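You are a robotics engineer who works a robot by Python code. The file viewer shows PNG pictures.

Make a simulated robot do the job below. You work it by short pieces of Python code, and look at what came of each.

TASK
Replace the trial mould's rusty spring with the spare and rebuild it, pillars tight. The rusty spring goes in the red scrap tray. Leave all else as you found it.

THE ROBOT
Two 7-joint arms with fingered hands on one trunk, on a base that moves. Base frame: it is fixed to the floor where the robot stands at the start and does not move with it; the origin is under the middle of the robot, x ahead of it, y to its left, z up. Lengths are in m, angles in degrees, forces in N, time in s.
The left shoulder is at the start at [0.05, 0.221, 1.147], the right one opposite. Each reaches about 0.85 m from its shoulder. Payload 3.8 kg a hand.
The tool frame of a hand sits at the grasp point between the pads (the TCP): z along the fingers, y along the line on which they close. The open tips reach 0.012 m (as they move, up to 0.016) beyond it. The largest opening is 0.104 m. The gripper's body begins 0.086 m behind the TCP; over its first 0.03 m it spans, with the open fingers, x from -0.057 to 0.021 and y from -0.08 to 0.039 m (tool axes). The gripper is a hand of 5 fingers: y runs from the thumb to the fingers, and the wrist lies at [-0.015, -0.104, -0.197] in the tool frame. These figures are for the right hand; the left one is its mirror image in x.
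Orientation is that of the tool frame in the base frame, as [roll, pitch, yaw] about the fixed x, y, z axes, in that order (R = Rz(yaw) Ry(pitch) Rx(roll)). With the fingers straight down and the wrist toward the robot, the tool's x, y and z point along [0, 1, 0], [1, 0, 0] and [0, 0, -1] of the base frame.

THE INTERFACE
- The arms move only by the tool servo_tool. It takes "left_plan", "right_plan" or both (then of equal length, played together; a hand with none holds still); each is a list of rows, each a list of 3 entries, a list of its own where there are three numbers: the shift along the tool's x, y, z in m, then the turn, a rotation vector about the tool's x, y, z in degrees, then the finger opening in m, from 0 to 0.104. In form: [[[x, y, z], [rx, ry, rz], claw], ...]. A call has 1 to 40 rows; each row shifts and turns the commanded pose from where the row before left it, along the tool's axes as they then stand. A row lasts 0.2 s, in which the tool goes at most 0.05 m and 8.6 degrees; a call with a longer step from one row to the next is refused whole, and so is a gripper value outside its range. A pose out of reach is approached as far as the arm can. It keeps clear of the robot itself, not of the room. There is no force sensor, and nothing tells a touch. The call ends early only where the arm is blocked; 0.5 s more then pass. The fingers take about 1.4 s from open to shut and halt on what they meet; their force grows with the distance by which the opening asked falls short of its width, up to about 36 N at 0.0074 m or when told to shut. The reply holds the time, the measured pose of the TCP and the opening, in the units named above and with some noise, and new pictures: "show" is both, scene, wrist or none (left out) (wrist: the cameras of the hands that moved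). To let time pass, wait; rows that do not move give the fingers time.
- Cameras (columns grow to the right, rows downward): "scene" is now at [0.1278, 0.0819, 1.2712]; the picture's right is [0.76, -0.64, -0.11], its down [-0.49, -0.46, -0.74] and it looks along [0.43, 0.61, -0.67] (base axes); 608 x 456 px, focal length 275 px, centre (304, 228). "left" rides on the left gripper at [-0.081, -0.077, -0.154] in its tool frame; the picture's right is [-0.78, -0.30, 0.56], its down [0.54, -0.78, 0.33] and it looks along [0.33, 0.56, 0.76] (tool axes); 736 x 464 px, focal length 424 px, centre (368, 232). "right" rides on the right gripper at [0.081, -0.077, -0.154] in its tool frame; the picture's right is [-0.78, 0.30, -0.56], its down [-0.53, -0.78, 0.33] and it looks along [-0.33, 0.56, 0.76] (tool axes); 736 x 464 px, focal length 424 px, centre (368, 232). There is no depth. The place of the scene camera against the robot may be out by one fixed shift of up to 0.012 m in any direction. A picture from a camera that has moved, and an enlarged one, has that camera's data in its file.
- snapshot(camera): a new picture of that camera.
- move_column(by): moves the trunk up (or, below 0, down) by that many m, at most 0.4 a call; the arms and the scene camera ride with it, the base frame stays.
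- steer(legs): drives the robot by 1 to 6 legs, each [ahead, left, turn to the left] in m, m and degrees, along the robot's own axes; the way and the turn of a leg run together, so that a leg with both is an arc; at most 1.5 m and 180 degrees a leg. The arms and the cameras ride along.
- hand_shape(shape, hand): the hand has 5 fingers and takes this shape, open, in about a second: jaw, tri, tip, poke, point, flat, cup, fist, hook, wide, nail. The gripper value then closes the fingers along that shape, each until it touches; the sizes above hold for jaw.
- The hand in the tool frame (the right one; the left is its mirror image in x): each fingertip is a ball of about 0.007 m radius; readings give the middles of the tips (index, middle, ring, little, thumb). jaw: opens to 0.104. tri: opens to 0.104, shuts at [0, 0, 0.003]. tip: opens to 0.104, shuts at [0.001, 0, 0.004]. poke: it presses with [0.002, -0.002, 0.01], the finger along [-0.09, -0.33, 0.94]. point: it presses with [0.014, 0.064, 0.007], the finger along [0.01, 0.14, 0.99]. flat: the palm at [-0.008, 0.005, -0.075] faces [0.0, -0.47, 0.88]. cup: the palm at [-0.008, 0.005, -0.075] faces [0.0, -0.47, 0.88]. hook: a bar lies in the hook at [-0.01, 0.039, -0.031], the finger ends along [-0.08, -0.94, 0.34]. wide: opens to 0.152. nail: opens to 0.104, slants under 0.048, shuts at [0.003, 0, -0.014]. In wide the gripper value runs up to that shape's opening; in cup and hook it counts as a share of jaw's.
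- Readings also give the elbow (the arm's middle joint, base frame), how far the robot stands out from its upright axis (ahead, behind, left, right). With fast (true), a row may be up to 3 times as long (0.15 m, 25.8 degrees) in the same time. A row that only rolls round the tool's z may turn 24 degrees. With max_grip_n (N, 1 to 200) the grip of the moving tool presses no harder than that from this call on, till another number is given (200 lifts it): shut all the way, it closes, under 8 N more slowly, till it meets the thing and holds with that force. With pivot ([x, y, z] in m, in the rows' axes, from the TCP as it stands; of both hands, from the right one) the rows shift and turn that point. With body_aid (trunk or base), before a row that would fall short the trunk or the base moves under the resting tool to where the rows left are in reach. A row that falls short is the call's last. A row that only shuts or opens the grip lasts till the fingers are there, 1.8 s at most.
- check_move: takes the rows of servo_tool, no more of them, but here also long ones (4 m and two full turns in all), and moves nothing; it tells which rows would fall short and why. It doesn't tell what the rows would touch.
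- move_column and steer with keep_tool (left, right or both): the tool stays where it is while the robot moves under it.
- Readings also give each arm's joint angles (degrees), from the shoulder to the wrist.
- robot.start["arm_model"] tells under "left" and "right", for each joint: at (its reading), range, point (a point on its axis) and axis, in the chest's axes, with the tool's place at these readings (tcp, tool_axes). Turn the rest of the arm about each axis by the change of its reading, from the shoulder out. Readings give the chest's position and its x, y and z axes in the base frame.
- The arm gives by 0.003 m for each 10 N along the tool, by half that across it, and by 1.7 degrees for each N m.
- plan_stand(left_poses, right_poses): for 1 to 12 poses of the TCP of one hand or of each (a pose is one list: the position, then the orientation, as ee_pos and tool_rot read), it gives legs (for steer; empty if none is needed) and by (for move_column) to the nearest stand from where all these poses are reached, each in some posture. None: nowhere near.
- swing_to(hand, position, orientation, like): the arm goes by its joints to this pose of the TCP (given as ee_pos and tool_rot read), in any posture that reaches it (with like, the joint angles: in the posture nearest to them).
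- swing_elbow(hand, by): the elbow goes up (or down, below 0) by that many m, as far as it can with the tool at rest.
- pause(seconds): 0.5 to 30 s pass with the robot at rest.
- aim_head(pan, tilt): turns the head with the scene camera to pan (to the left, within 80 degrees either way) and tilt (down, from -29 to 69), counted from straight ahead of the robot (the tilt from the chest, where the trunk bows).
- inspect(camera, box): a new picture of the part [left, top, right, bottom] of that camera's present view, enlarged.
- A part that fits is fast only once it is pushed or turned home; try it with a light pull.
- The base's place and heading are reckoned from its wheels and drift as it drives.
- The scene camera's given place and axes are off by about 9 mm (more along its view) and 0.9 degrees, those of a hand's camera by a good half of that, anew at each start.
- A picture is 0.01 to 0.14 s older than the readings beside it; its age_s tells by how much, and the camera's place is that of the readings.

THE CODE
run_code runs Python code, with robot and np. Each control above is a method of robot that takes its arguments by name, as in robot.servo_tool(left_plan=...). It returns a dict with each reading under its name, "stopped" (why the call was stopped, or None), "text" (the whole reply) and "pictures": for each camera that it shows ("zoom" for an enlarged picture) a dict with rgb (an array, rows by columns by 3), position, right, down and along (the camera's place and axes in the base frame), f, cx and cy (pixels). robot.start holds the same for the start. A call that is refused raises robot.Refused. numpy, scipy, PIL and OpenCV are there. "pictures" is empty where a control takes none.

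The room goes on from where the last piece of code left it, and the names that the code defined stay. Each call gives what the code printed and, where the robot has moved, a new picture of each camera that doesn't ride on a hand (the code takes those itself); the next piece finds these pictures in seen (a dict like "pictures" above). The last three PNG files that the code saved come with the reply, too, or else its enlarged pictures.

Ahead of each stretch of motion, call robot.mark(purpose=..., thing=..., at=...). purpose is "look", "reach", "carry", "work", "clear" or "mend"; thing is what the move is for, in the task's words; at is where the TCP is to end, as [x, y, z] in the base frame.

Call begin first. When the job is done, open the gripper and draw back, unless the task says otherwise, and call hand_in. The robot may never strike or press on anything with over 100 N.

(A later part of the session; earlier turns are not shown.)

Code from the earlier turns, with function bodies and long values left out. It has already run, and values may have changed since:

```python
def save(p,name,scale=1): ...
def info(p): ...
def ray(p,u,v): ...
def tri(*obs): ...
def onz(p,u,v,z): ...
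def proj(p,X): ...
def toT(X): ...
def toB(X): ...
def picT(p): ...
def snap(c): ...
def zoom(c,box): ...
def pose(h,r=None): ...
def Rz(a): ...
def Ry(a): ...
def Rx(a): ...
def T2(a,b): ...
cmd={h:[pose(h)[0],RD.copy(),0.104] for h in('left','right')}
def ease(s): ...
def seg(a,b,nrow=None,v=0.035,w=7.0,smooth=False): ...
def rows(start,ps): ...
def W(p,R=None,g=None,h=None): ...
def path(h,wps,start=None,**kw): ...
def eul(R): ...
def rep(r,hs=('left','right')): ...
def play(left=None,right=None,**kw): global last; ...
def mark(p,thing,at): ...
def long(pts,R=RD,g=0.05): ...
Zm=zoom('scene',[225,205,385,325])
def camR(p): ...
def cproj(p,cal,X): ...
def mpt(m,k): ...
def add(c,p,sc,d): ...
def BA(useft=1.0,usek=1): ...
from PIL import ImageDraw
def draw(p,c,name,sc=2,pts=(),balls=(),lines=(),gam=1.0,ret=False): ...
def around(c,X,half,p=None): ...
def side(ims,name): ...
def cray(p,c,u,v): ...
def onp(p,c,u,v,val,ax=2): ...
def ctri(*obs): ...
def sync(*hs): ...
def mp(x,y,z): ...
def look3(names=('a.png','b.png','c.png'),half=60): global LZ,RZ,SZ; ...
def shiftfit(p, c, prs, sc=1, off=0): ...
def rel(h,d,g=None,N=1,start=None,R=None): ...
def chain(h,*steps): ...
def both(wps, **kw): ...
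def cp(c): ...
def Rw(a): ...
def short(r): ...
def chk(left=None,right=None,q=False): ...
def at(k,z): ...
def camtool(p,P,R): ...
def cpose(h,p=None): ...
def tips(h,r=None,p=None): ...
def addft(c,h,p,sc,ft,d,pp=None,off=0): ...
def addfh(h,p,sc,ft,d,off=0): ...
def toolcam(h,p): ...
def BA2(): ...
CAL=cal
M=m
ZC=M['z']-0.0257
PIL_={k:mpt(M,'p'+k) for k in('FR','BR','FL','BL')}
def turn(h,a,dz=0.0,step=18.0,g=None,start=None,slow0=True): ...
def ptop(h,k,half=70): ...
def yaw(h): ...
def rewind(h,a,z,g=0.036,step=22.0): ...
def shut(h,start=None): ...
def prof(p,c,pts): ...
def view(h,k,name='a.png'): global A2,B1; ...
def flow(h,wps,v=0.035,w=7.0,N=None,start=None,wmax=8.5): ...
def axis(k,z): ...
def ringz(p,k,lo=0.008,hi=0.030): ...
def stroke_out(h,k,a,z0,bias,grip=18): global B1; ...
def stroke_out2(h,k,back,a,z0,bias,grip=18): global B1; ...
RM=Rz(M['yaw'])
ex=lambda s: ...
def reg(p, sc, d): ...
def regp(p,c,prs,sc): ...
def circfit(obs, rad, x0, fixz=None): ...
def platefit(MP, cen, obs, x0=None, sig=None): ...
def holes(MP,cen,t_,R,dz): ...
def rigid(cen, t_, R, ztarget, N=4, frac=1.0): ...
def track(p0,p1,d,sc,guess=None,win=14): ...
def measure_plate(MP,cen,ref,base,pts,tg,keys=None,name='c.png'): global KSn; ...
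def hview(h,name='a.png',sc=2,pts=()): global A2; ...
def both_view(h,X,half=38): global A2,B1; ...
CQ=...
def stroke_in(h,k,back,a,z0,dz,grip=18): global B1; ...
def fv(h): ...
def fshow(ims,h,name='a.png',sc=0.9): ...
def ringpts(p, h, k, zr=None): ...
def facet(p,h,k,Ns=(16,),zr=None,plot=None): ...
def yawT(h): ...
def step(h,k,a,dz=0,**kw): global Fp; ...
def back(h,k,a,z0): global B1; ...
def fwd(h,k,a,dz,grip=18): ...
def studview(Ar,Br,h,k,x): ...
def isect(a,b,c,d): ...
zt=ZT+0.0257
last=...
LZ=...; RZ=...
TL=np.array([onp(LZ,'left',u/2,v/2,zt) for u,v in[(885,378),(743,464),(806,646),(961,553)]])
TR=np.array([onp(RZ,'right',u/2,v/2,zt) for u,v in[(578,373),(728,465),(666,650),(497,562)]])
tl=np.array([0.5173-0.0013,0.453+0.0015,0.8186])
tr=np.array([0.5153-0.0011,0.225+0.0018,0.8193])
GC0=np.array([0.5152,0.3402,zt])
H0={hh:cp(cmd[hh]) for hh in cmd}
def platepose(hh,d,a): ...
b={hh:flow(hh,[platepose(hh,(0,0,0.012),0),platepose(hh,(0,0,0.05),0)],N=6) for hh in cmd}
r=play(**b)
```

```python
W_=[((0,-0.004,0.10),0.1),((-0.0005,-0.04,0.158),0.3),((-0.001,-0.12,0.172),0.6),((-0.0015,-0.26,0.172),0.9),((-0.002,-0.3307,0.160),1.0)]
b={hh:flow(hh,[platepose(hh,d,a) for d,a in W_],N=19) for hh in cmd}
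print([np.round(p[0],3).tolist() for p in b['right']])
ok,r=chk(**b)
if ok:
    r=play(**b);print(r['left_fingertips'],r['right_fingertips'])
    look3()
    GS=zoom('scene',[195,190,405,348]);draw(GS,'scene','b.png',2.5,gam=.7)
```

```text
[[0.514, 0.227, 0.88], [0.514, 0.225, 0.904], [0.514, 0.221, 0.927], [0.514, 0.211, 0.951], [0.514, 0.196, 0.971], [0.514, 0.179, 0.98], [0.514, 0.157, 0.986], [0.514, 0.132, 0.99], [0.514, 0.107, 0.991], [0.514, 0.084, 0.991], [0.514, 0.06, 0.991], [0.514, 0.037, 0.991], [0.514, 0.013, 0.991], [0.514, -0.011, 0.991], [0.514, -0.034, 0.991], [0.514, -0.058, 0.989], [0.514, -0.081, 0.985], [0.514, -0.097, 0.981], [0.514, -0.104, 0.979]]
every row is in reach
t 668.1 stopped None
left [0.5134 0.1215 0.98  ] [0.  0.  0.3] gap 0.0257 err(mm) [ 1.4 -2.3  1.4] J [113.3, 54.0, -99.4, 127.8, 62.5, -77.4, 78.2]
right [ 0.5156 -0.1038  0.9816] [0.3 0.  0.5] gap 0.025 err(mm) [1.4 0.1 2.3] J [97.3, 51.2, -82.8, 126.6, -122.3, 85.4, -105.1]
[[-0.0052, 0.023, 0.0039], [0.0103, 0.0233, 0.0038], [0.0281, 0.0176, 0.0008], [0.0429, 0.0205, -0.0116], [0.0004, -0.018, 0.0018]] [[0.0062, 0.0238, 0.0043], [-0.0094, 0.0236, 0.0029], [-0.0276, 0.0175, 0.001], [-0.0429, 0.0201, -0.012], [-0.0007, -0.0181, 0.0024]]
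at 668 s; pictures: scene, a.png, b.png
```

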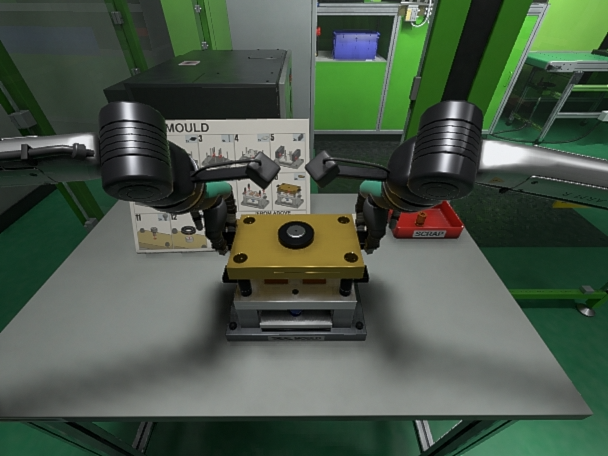

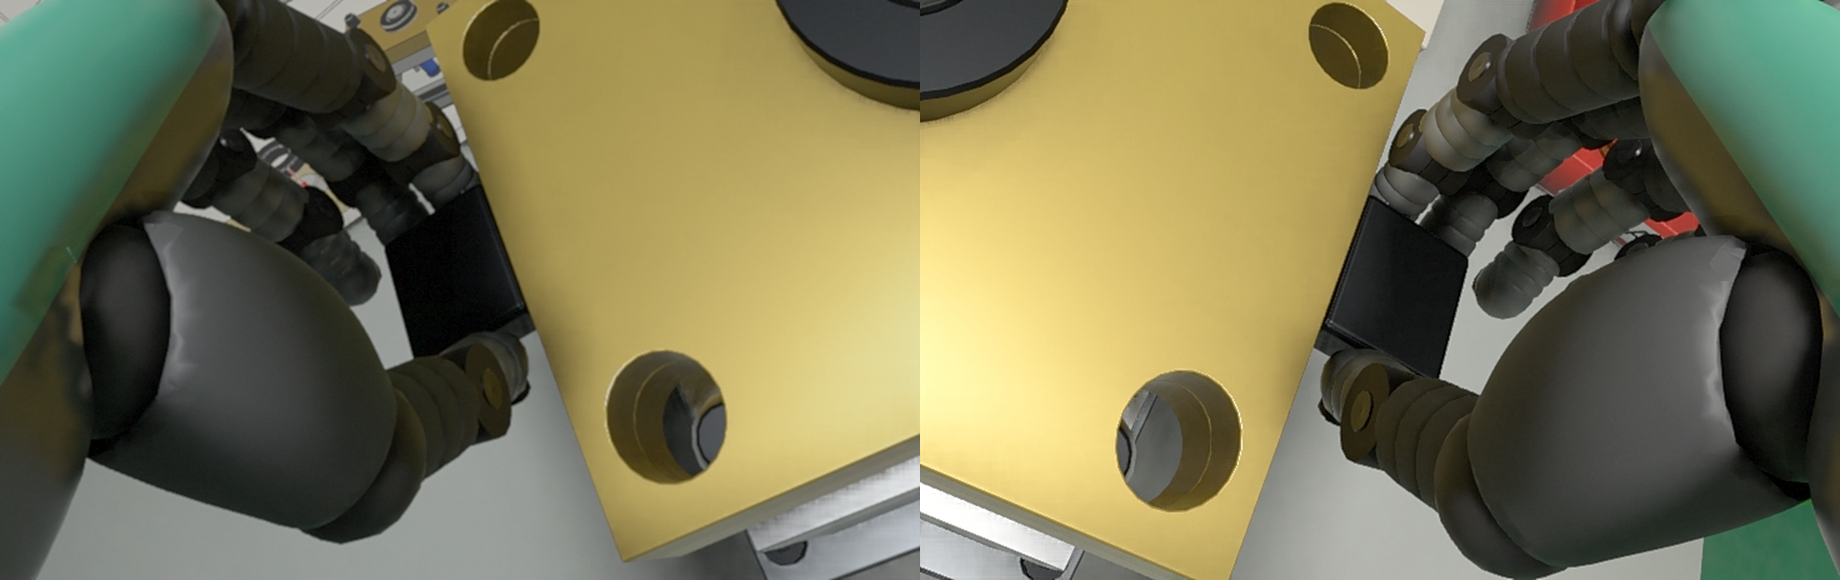

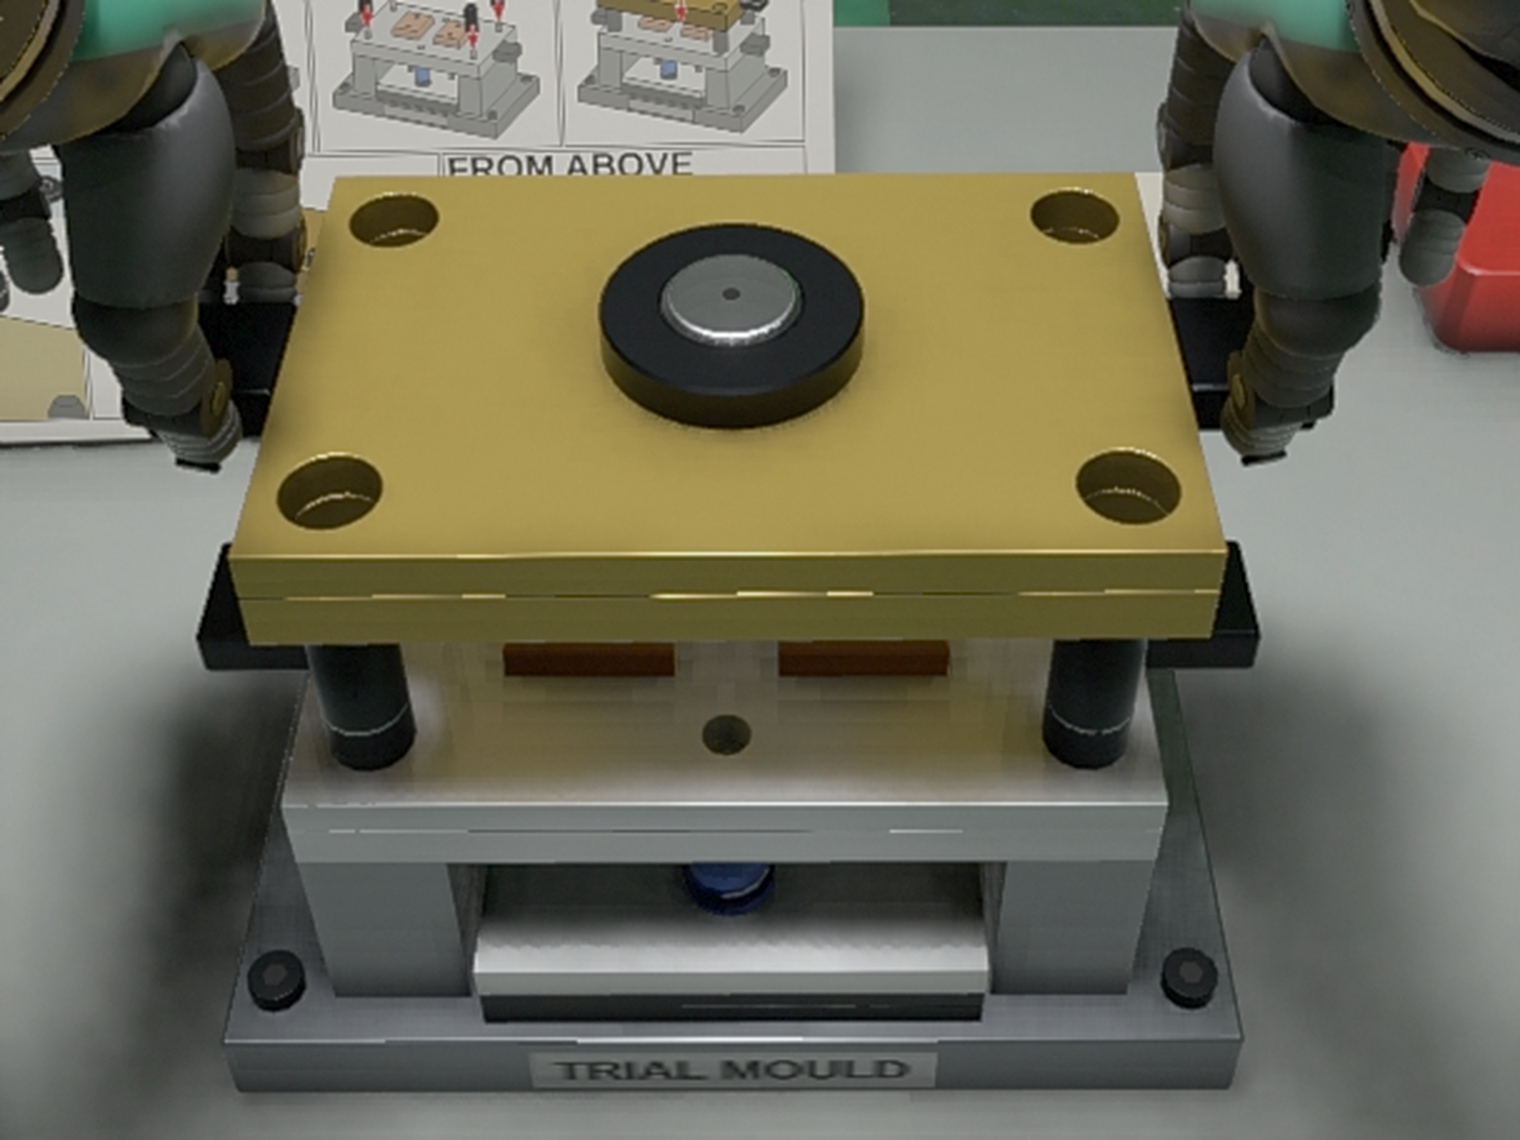

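```python
import copy
for kk in ['bFL','bFR','sFL','sFR','gFL','gFR','gBL','gBR','pFL','pFR','pBL','pBR']:
    try: X=mpt(M,kk);print(kk,X,np.round(cproj(GS,CAL['scene'],X)*2.5,1))
    except Exception as e: print(kk,'?')
GSc=reg(GS,2.5,{'bFL':(225,1041),'bFR':(1243,1037),'sFL':(275,973),'sFR':(1190,971)})
for kk,uv in(('cFL',(282,806)),('cFR',(1167,803)),('hF',(726,734))):print(kk,onp(GSc,'scene',uv[0]/2.5,uv[1]/2.5,ZC),CQ[kk])
print('FL foot',circfit([(GSc,'scene',2.5,[(333,752),(345,765),(367,770),(392,765),(408,753),(415,736)])],0.0098,[0.47,0.09,ZC],ZC))
print('FR foot',circfit([(GSc,'scene',2.5,[(1043,735),(1050,753),(1068,765),(1090,768),(1112,762),(1127,748)])],0.0098,[0.47,-0.07,ZC],ZC))
cenG=np.array([0.5157,0.0095,0.9336]);MG={}
for n,(sx,sy) in dict(FL=(-1,1),FR=(-1,-1),BL=(1,1),BR=(1,-1)).items():
    MG['c'+n]=cenG+RM@np.array([sx*0.0626,sy*0.0976,0]);MG['u'+n]=MG['c'+n]-[0,0,0.0257];MG['h'+n]=cenG+RM@np.array([sx*0.0448,sy*0.0809,0])
dS={'cBL':(335,177),'cBR':(1136,173),'cFL':(230,558),'cFR':(1226,550),'uFL':(249,645),'uFR':(1213,637),'hBL':(394,220),'hBR':(1074,216),'hFL':(329.5,491),'hFR':(1128,486)}
t_,R_=platefit(MG,cenG,[(GSc,'scene',2.5,0,dS,0.0001)]);holes(MG,cenG,t_,R_,-0.0257)
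for kk,uv in dS.items():print(kk,np.round(cproj(GSc,CAL['scene'],cenG+t_+R_@(MG[kk]-cenG))*2.5-uv,1),end=' ')
draw(Zm,'scene','a.png',2.5,gam=.7)
```

```text
bFL [0.4413 0.1336 0.826 ] [ 220.1 1042.4]
bFR [ 0.4418 -0.1149  0.826 ] [1242.2 1039.1]
sFL [0.4557 0.1227 0.8305] [273.9 978.2]
sFR [ 0.4561 -0.1039  0.8305] [1190.1  975.4]
gFL [0.4529 0.107  0.9336] [265.2 732.1]
gFR [ 0.4533 -0.0882  0.9336] [1184.2  730.1]
gBL [0.578  0.1072 0.9336] [359.3 335.6]
gBR [ 0.5784 -0.088   0.9336] [1108.7  335. ]
pFL [0.4707 0.0903 0.9495] [347.4 618. ]
pFR [ 0.471  -0.0715  0.9495] [1103.1  616.6]
pBL [0.5603 0.0905 0.9495] [406.6 336.2]
pBR [ 0.5606 -0.0713  0.9495] [1057.7  335.6]
reg [-1.2  0.4  0.6] [-0.7 -0.8 -0.2 -0.5  0.7  0.8  0.2  0.5]
cFL [0.4514 0.1081 0.9079] [0.4527 0.1066 0.9079]
cFR [ 0.452  -0.0875  0.9079] [ 0.4527 -0.0887  0.9079]
hF [0.4706 0.0105 0.9079] [0.471  0.0092 0.9079]
FL foot (array([0.4705, 0.0908, 0.9079]), array([-0.09, -0.02, -0.13,  0.15,  0.16, -0.31]))
FR foot (array([ 0.4708, -0.0715,  0.9079]), array([-0.23,  0.31,  0.17, -0.22, -0.24,  0.27]))
shift mm [ 0.32 -0.88 53.63] rot deg [-0.21  1.32  0.26] sd [0.25 0.2  0.26] [0.1  0.11 0.08] cost 13.8
hFL off mm [-0.6 -1.2] z 0.9623
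hFR off mm [ 0.1 -1.2] z 0.9629
hBL off mm [-0.7 -0.8] z 0.9602
hBR off mm [ 0.1 -0.8] z 0.9608
cBL [ 0.6 -0.2] cBR [-1.3 -1. ] cFL [-1.9 -0.4] cFR [1.7 0.2] uFL [ 1.6 -0.6] uFR [-2.9 -0.1] hBL [-0.4  0.9] hBR [1.4 0.7] hFL [-0.1  0.6] hFR [ 1.4 -0.2]
at 668 s; pictures: a.png
```

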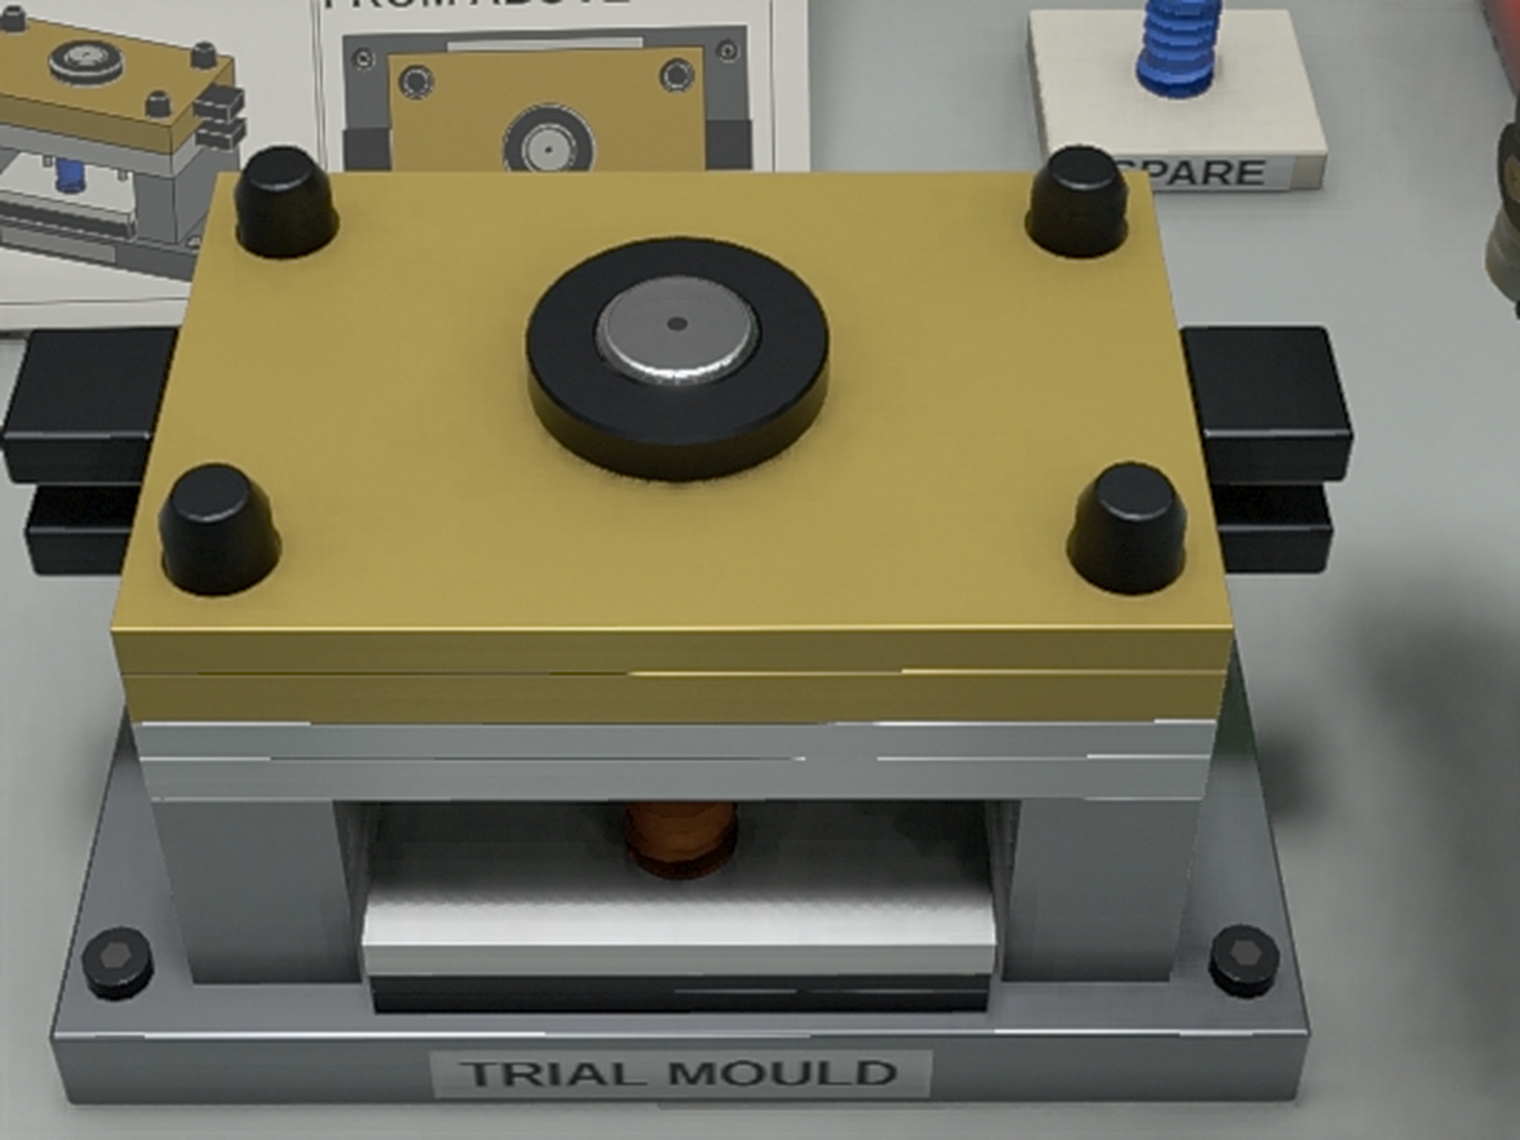

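```python
oL=(LZ,'left',1.25,0,{'hFL':(666,417),'hBL':(501,40),'cFL':(626,561),'cBL':(427,27)},0.0012)
oR=(RZ,'right',1.25,920,{'hFR':(1179,441),'hBR':(1349,45),'cBR':(1424,33)},0.0012)
t1,R1_=platefit(MG,cenG,[oL,oR])
t_,R_=platefit(MG,cenG,[(GSc,'scene',2.5,0,dS,0.0001),oL,oR]);holes(MG,cenG,t_,R_,-0.0257)
GSref=GS;GB={'bFL':(225,1041),'bFR':(1243,1037),'sFL':(275,973),'sFR':(1190,971)};dSref=dict(dS);GSrefc=GSc;pose_ref=(t_.copy(),R_.copy())
```

```text
shift mm [ 1.73 -0.68 50.17] rot deg [-0.75  0.82  0.27] sd [0.95 0.96 1.12] [0.61 0.47 0.2 ] cost 2.1
shift mm [ 0.48 -0.86 53.4 ] rot deg [-0.22  1.31  0.26] sd [0.24 0.19 0.25] [0.1  0.1  0.08] cost 22.1
hFL off mm [-0.5 -1.2] z 0.962
hFR off mm [ 0.3 -1.2] z 0.9626
hBL off mm [-0.5 -0.8] z 0.96
hBR off mm [ 0.2 -0.8] z 0.9606
at 668 s; pictures: none, as the robot has not moved
```

```python
b=rigid(cenG,t_,R_,0.0455,N=4,frac=0.85)
r=play(**b)
def measure_gold(z,name='b.png',keys=('hFL','hFR','hBL','hBR','cFL','cFR','cBL','cBR')):
    global GS,GSc,trG
    GS=zoom('scene',[195,190,405,348])
    gb={k_:np.array(GB[k_])+2.5*(cproj(GS,CAL['scene'],mpt(M,k_))-cproj(GSref,CAL['scene'],mpt(M,k_))) for k_ in GB}
    GSc=reg(GS,2.5,track(GSref,GS,GB,2.5,gb))
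    gs={k_:cproj(GSc,CAL['scene'],MG[k_]+[0,0,z])*2.5 for k_ in keys}
    trG=track(GSref,GS,{k_:dSref[k_] for k_ in keys},2.5,gs,win=24)
    out=platefit(MG,cenG,[(GSc,'scene',2.5,0,trG,0.0001)]);holes(MG,cenG,*out,-0.0257)
    im=draw(GS,'scene',0,2.5,gam=.7,ret=1);d=ImageDraw.Draw(im)
    for u,v in trG.values():d.line([u-6,v,u+6,v],fill=(255,0,0));d.line([u,v-6,u,v+6],fill=(255,0,0))
    im.save(name);return out
t_,R_=measure_gold(0.046)
look3()
```

```text
t 669.3 stopped None
left [0.5128 0.1221 0.9736] [ 0.3 -0.9 -0.2] gap 0.0257 err(mm) [ 0.6 -2.4  2.6] J [112.5, 54.4, -100.0, 128.6, 60.3, -76.8, 78.6]
right [ 0.5137 -0.1039  0.9729] [ 0.4 -1.   0.5] gap 0.025 err(mm) [ 0.2 -0.7  1.9] J [96.3, 51.7, -83.8, 127.9, -124.9, 84.7, -103.7]
reg [-1.1  0.5  0.6] [-0.8 -0.8 -0.2 -0.4  0.7  0.8  0.2  0.5]
shift mm [ 0.49 -0.55 47.43] rot deg [0.29 3.01 0.23] sd [0.3  0.2  0.29] [0.1  0.11 0.09] cost 492.7
hFL off mm [-1.1 -0.6] z 0.9582
hFR off mm [-0.5 -0.6] z 0.9573
hBL off mm [-1.2 -0.2] z 0.9534
hBR off mm [-0.6 -0.2] z 0.9526
at 669 s; pictures: scene, b.png, a.png
```

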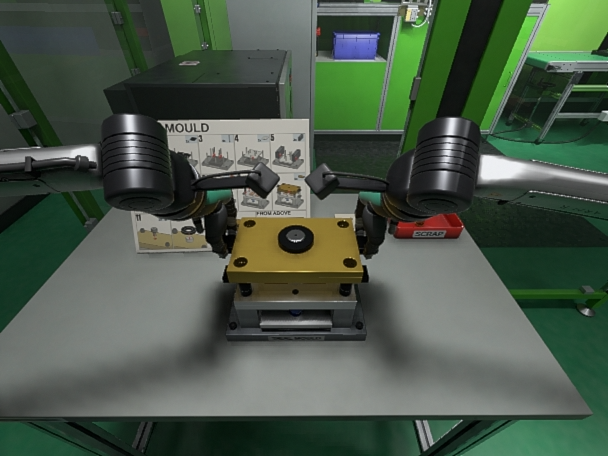

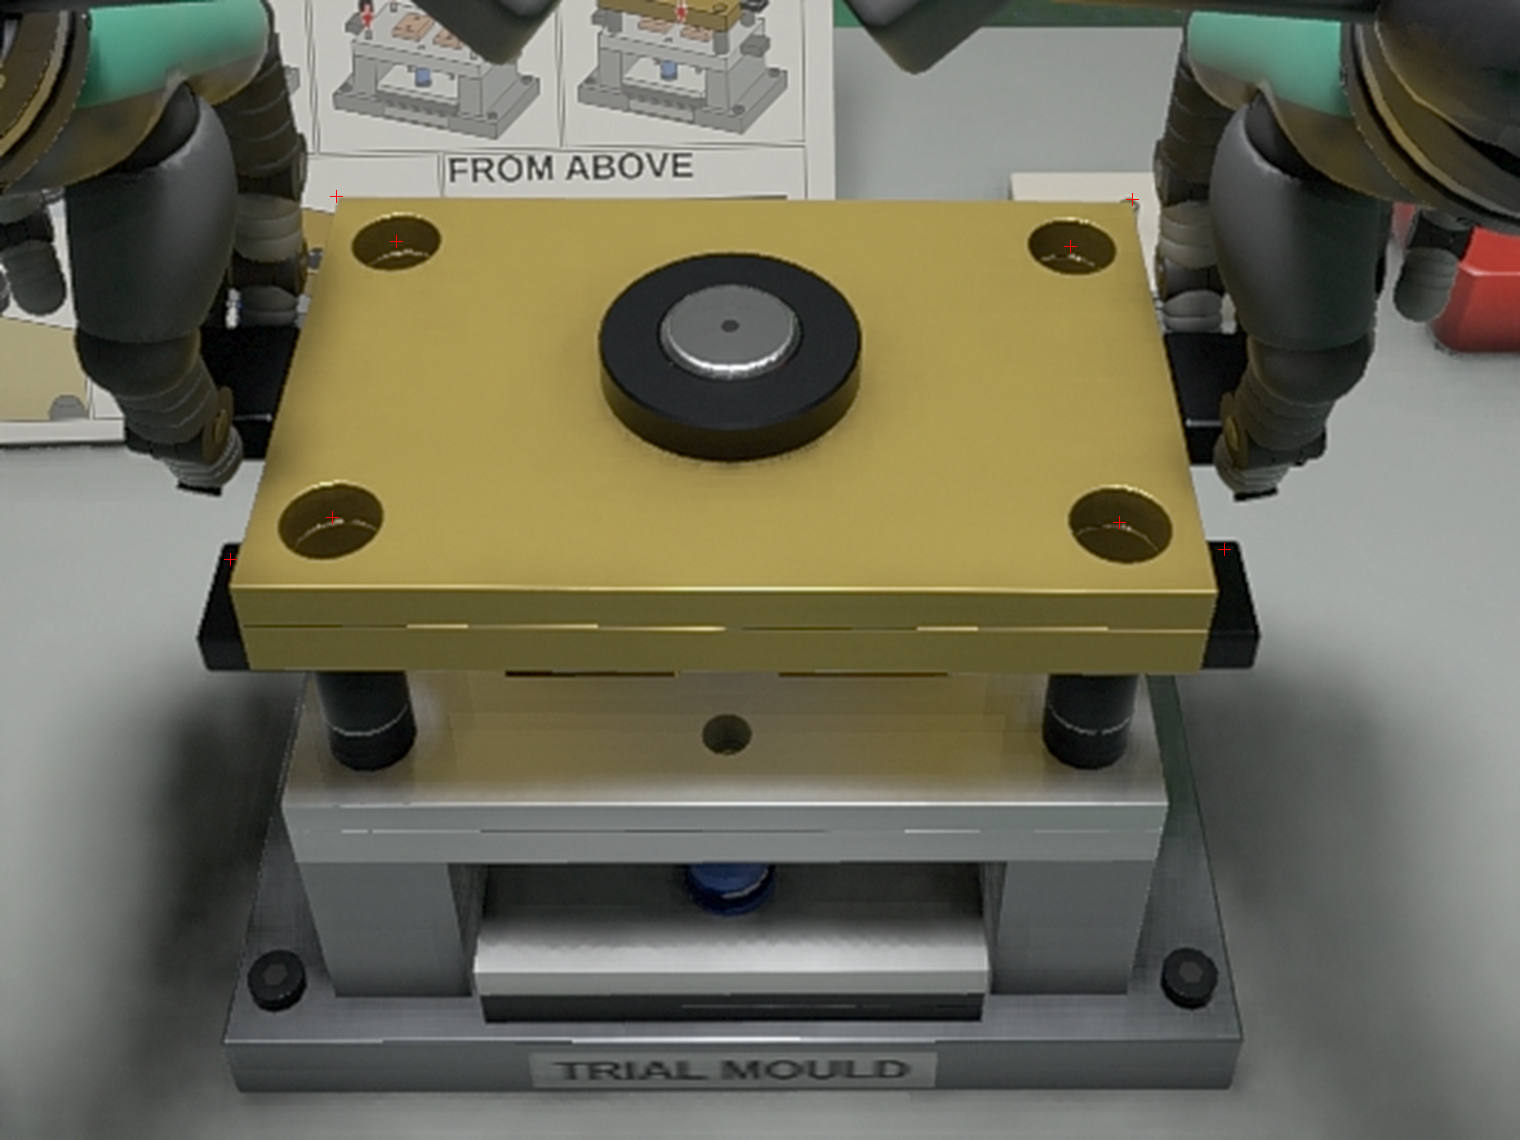

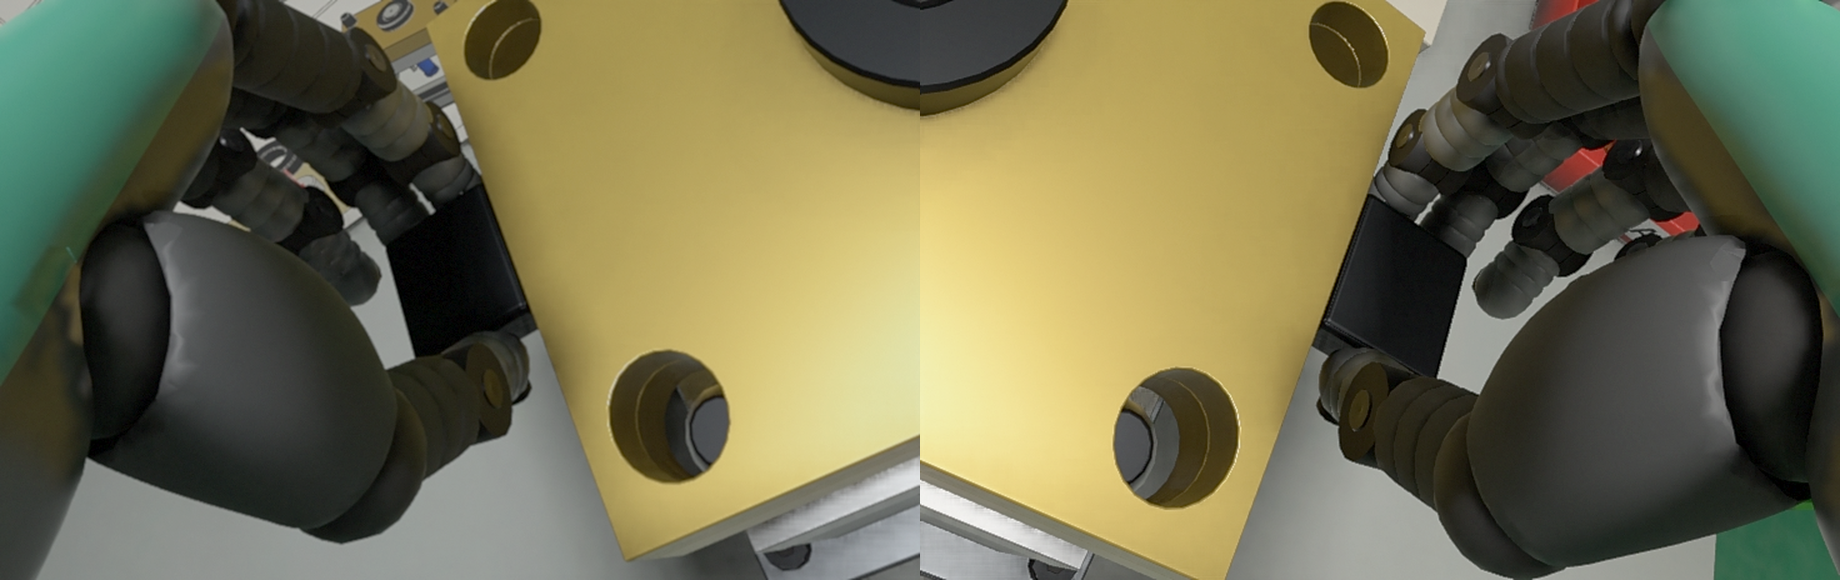

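```python
dS={'cBL':(337,197),'cBR':(1134,204),'cFL':(231,588),'cFR':(1216,592),'uFL':(250,669),'uFR':(1202,671),'hBL':(396,242),'hBR':(1072,247),'hFL':(331,521),'hFR':(1121,524)}
t_,R_=platefit(MG,cenG,[(GSc,'scene',2.5,0,dS,0.0001)]);holes(MG,cenG,t_,R_,-0.0257)
```

```text
shift mm [-1.23 -0.4  46.14] rot deg [ 0.38  0.36 -0.12] sd [0.26 0.2  0.26] [0.11 0.11 0.08] cost 18.5
hFL off mm [-1.2 -0.1] z 0.9549
hFR off mm [-1.6 -0.1] z 0.9538
hBL off mm [-1.2 -0.3] z 0.9543
hBR off mm [-1.6 -0.3] z 0.9532
at 669 s; pictures: none, as the robot has not moved
```

```python
b=rigid(cenG,t_,R_,0.044,N=2,frac=0.8)
for hh in b: b[hh]+=rel(hh,(0,0,-0.008),None,3,start=b[hh][-1])
r=play(**b)
t_,R_=measure_gold(0.036,keys=('hFL','hFR','hBL','hBR'))
look3()
```

```text
t 670.8 stopped None
left [0.5138 0.1214 0.9628] [-0.2 -1.1 -0.2] gap 0.0253 err(mm) [ 0.8 -3.5  2.6] J [111.0, 54.7, -100.7, 129.0, 58.0, -75.6, 79.6]
right [ 0.513  -0.105   0.9619] [-0.1 -1.3  0.6] gap 0.025 err(mm) [-1.7 -2.2  0.5] J [95.4, 51.7, -84.7, 128.1, -126.8, 84.1, -103.4]
reg [-1.2  0.5  0.7] [-0.8 -0.7 -0.1 -0.9  0.7  1.   0.2  0.5]
shift mm [ 1.08 -0.45 34.07] rot deg [ 0.14 -0.21  0.05] sd [0.46 0.22 0.46] [0.19 0.21 0.15] cost 1.6
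hFL off mm [ 1.1 -0.4] z 0.942
hFR off mm [ 1.2 -0.4] z 0.9416
hBL off mm [ 1.1 -0.3] z 0.9423
hBR off mm [ 1.2 -0.3] z 0.9419
at 671 s; pictures: scene, b.png, a.png
```

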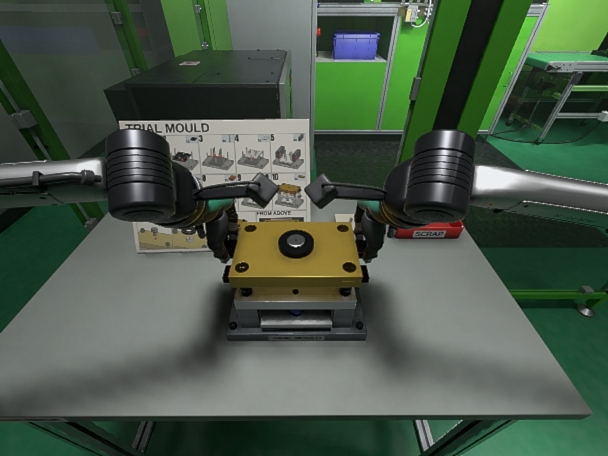

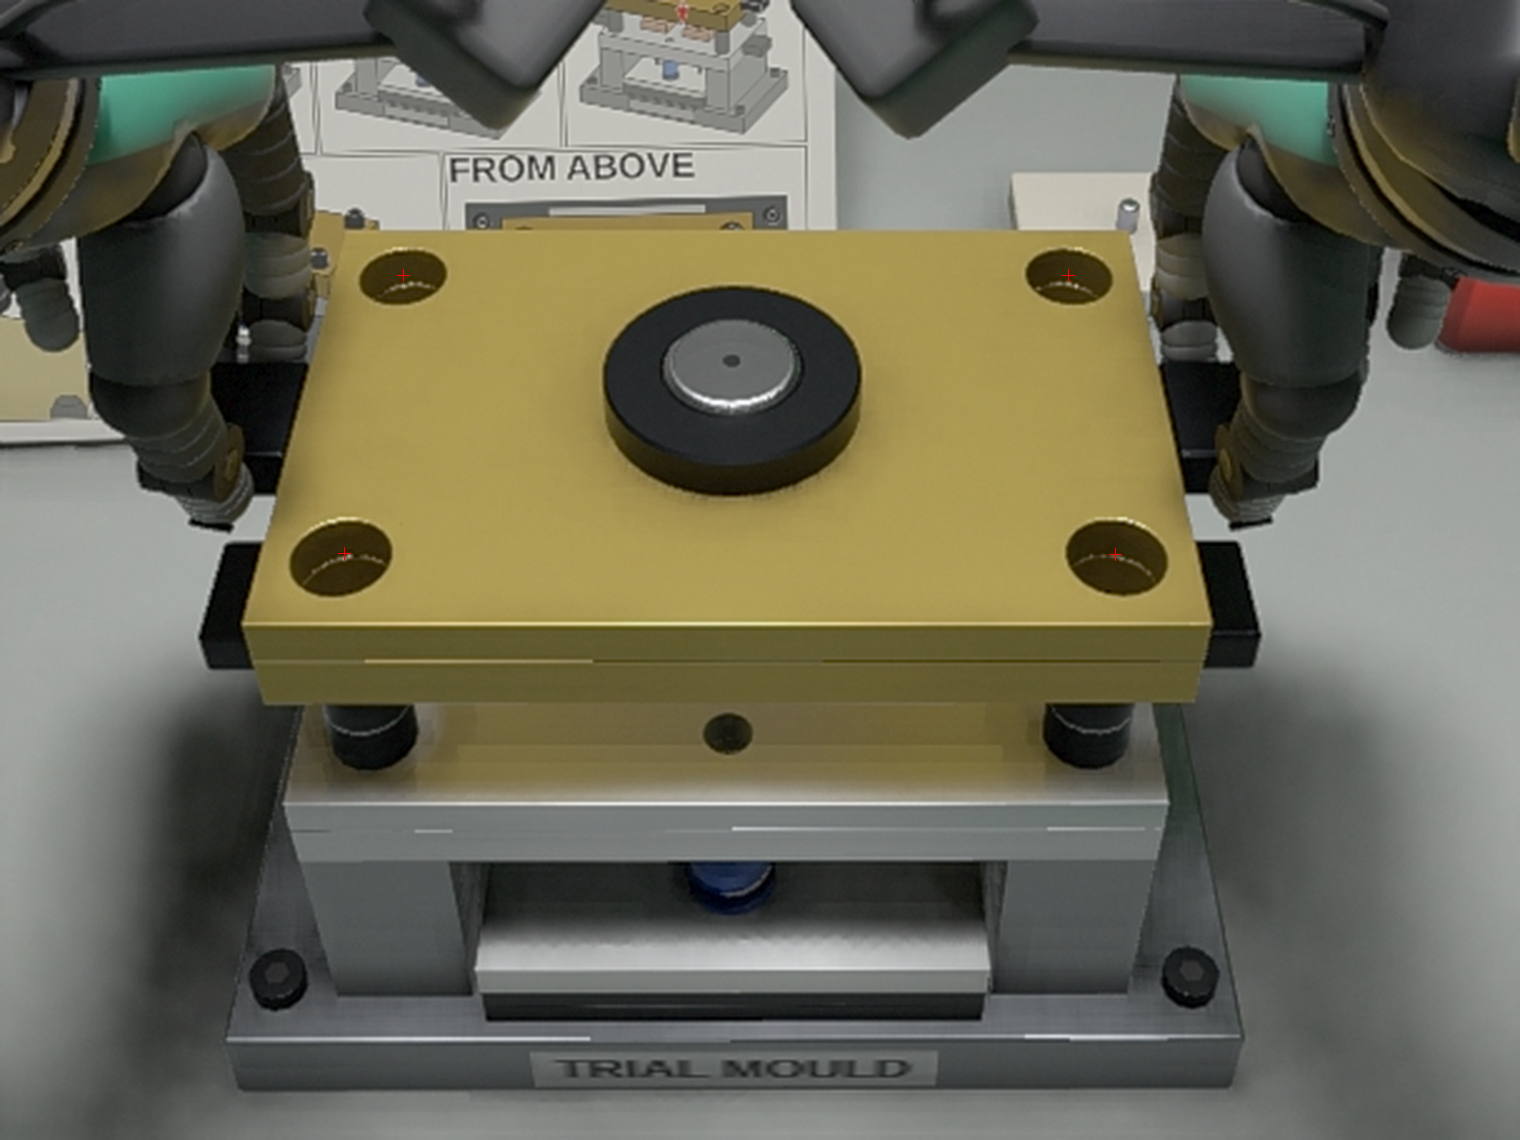

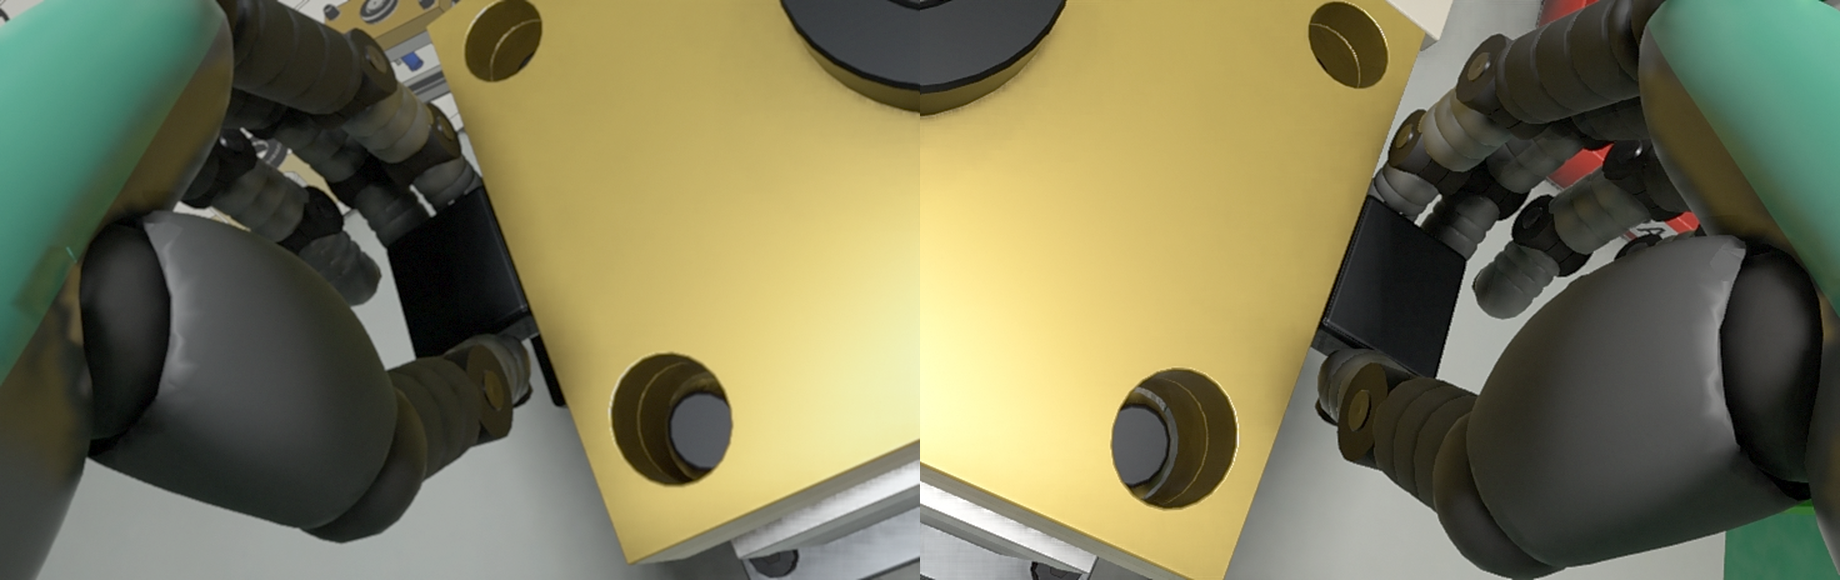

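```python
dS={'cBL':(345,231),'cBR':(1129,231),'cFL':(244,625),'cFR':(1211,625),'uFL':(264,704),'uFR':(1196,702),'hBL':(403,277),'hBR':(1069,276),'hFL':(341,557),'hFR':(1117,557)}
t_,R_=platefit(MG,cenG,[(GSc,'scene',2.5,0,dS,0.0001)]);holes(MG,cenG,t_,R_,-0.0257)
```

```text
shift mm [-1.2  -0.48 35.5 ] rot deg [-0.02 -0.21 -0.04] sd [0.26 0.2  0.27] [0.11 0.12 0.09] cost 5.1
hFL off mm [-1.  -0.4] z 0.9432
hFR off mm [-1.2 -0.4] z 0.9433
hBL off mm [-1.  -0.5] z 0.9435
hBR off mm [-1.2 -0.5] z 0.9436
at 671 s; pictures: none, as the robot has not moved
```

```python
ztop=cenG[2]+0.0355
HL=around('left',np.r_[PIL_['FL'][:2],ztop],45);HR=around('right',np.r_[PIL_['FR'][:2],ztop],45)
side([draw(HL,'left',0,1.25,gam=.55,ret=1),draw(HR,'right',0,1.25,gam=.55,ret=1)],'a.png')
```

```text
at 671 s; pictures: a.png
```

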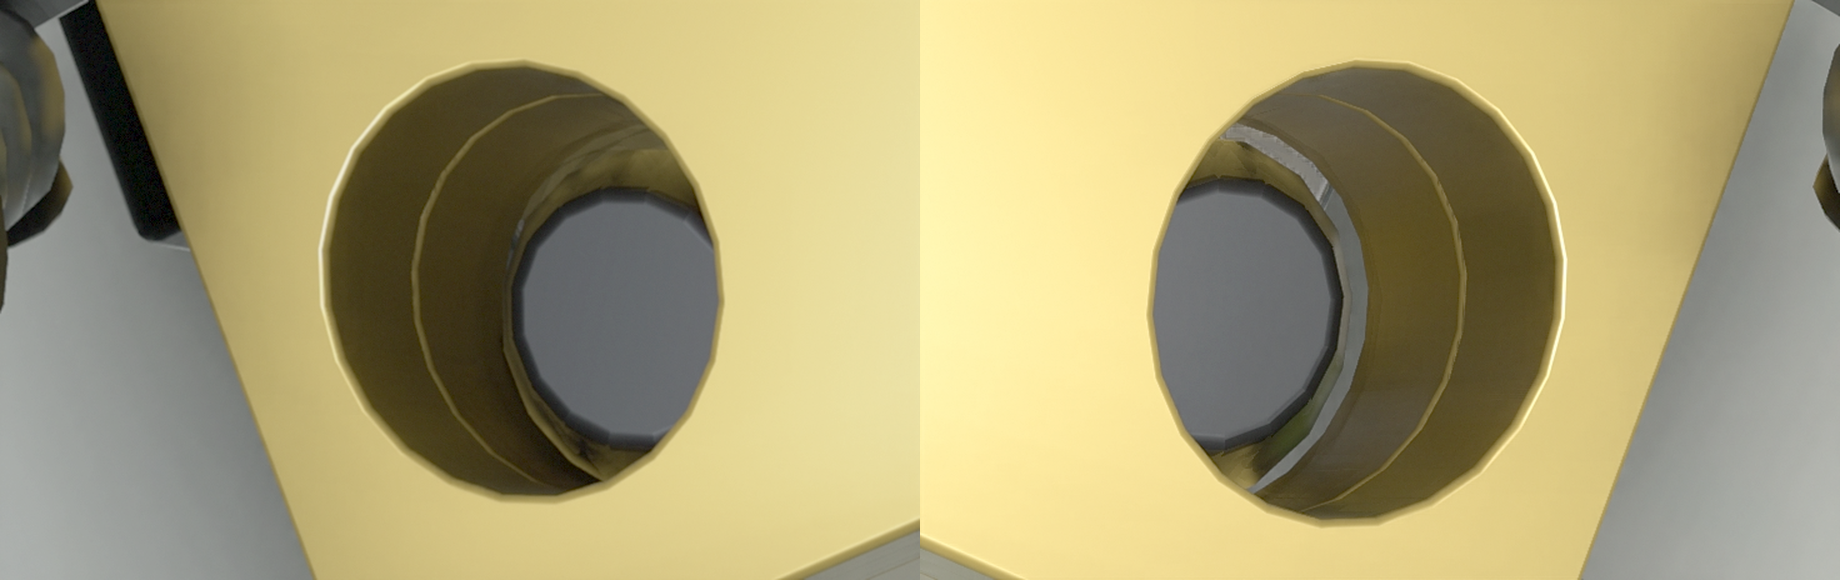

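```python
b={hh:chain(hh,((0,0.0005,-0.002),None,1),((0,0,-0.018),None,6)) for hh in cmd}
r=play(**b);print(r['left_fingertips'][:2],r['left_fingertips'][4],r['right_fingertips'][:2],r['right_fingertips'][4])
GS=zoom('scene',[195,190,405,348]);draw(GS,'scene','b.png',2.5,gam=.7)
look3()
```

```text
t 672.7 stopped None
left [0.5124 0.1219 0.9423] [-0.1 -1.1 -0.1] gap 0.0252 err(mm) [-0.7 -3.4  2.1] J [108.3, 54.6, -102.6, 128.8, 54.0, -74.0, 81.2]
right [ 0.5134 -0.1032  0.9449] [-0.2 -1.4  0.5] gap 0.0249 err(mm) [-1.3 -0.8  3.5] J [93.0, 51.4, -86.8, 127.7, -130.3, 82.5, -102.1]
[[-0.0045, 0.0219, 0.0038], [0.0114, 0.0231, 0.0029]] [0.0004, -0.018, 0.0018] [[0.0054, 0.0224, 0.0037], [-0.0108, 0.0231, 0.0026]] [-0.0001, -0.0183, 0.0016]
at 673 s; pictures: scene, b.png, a.png
```

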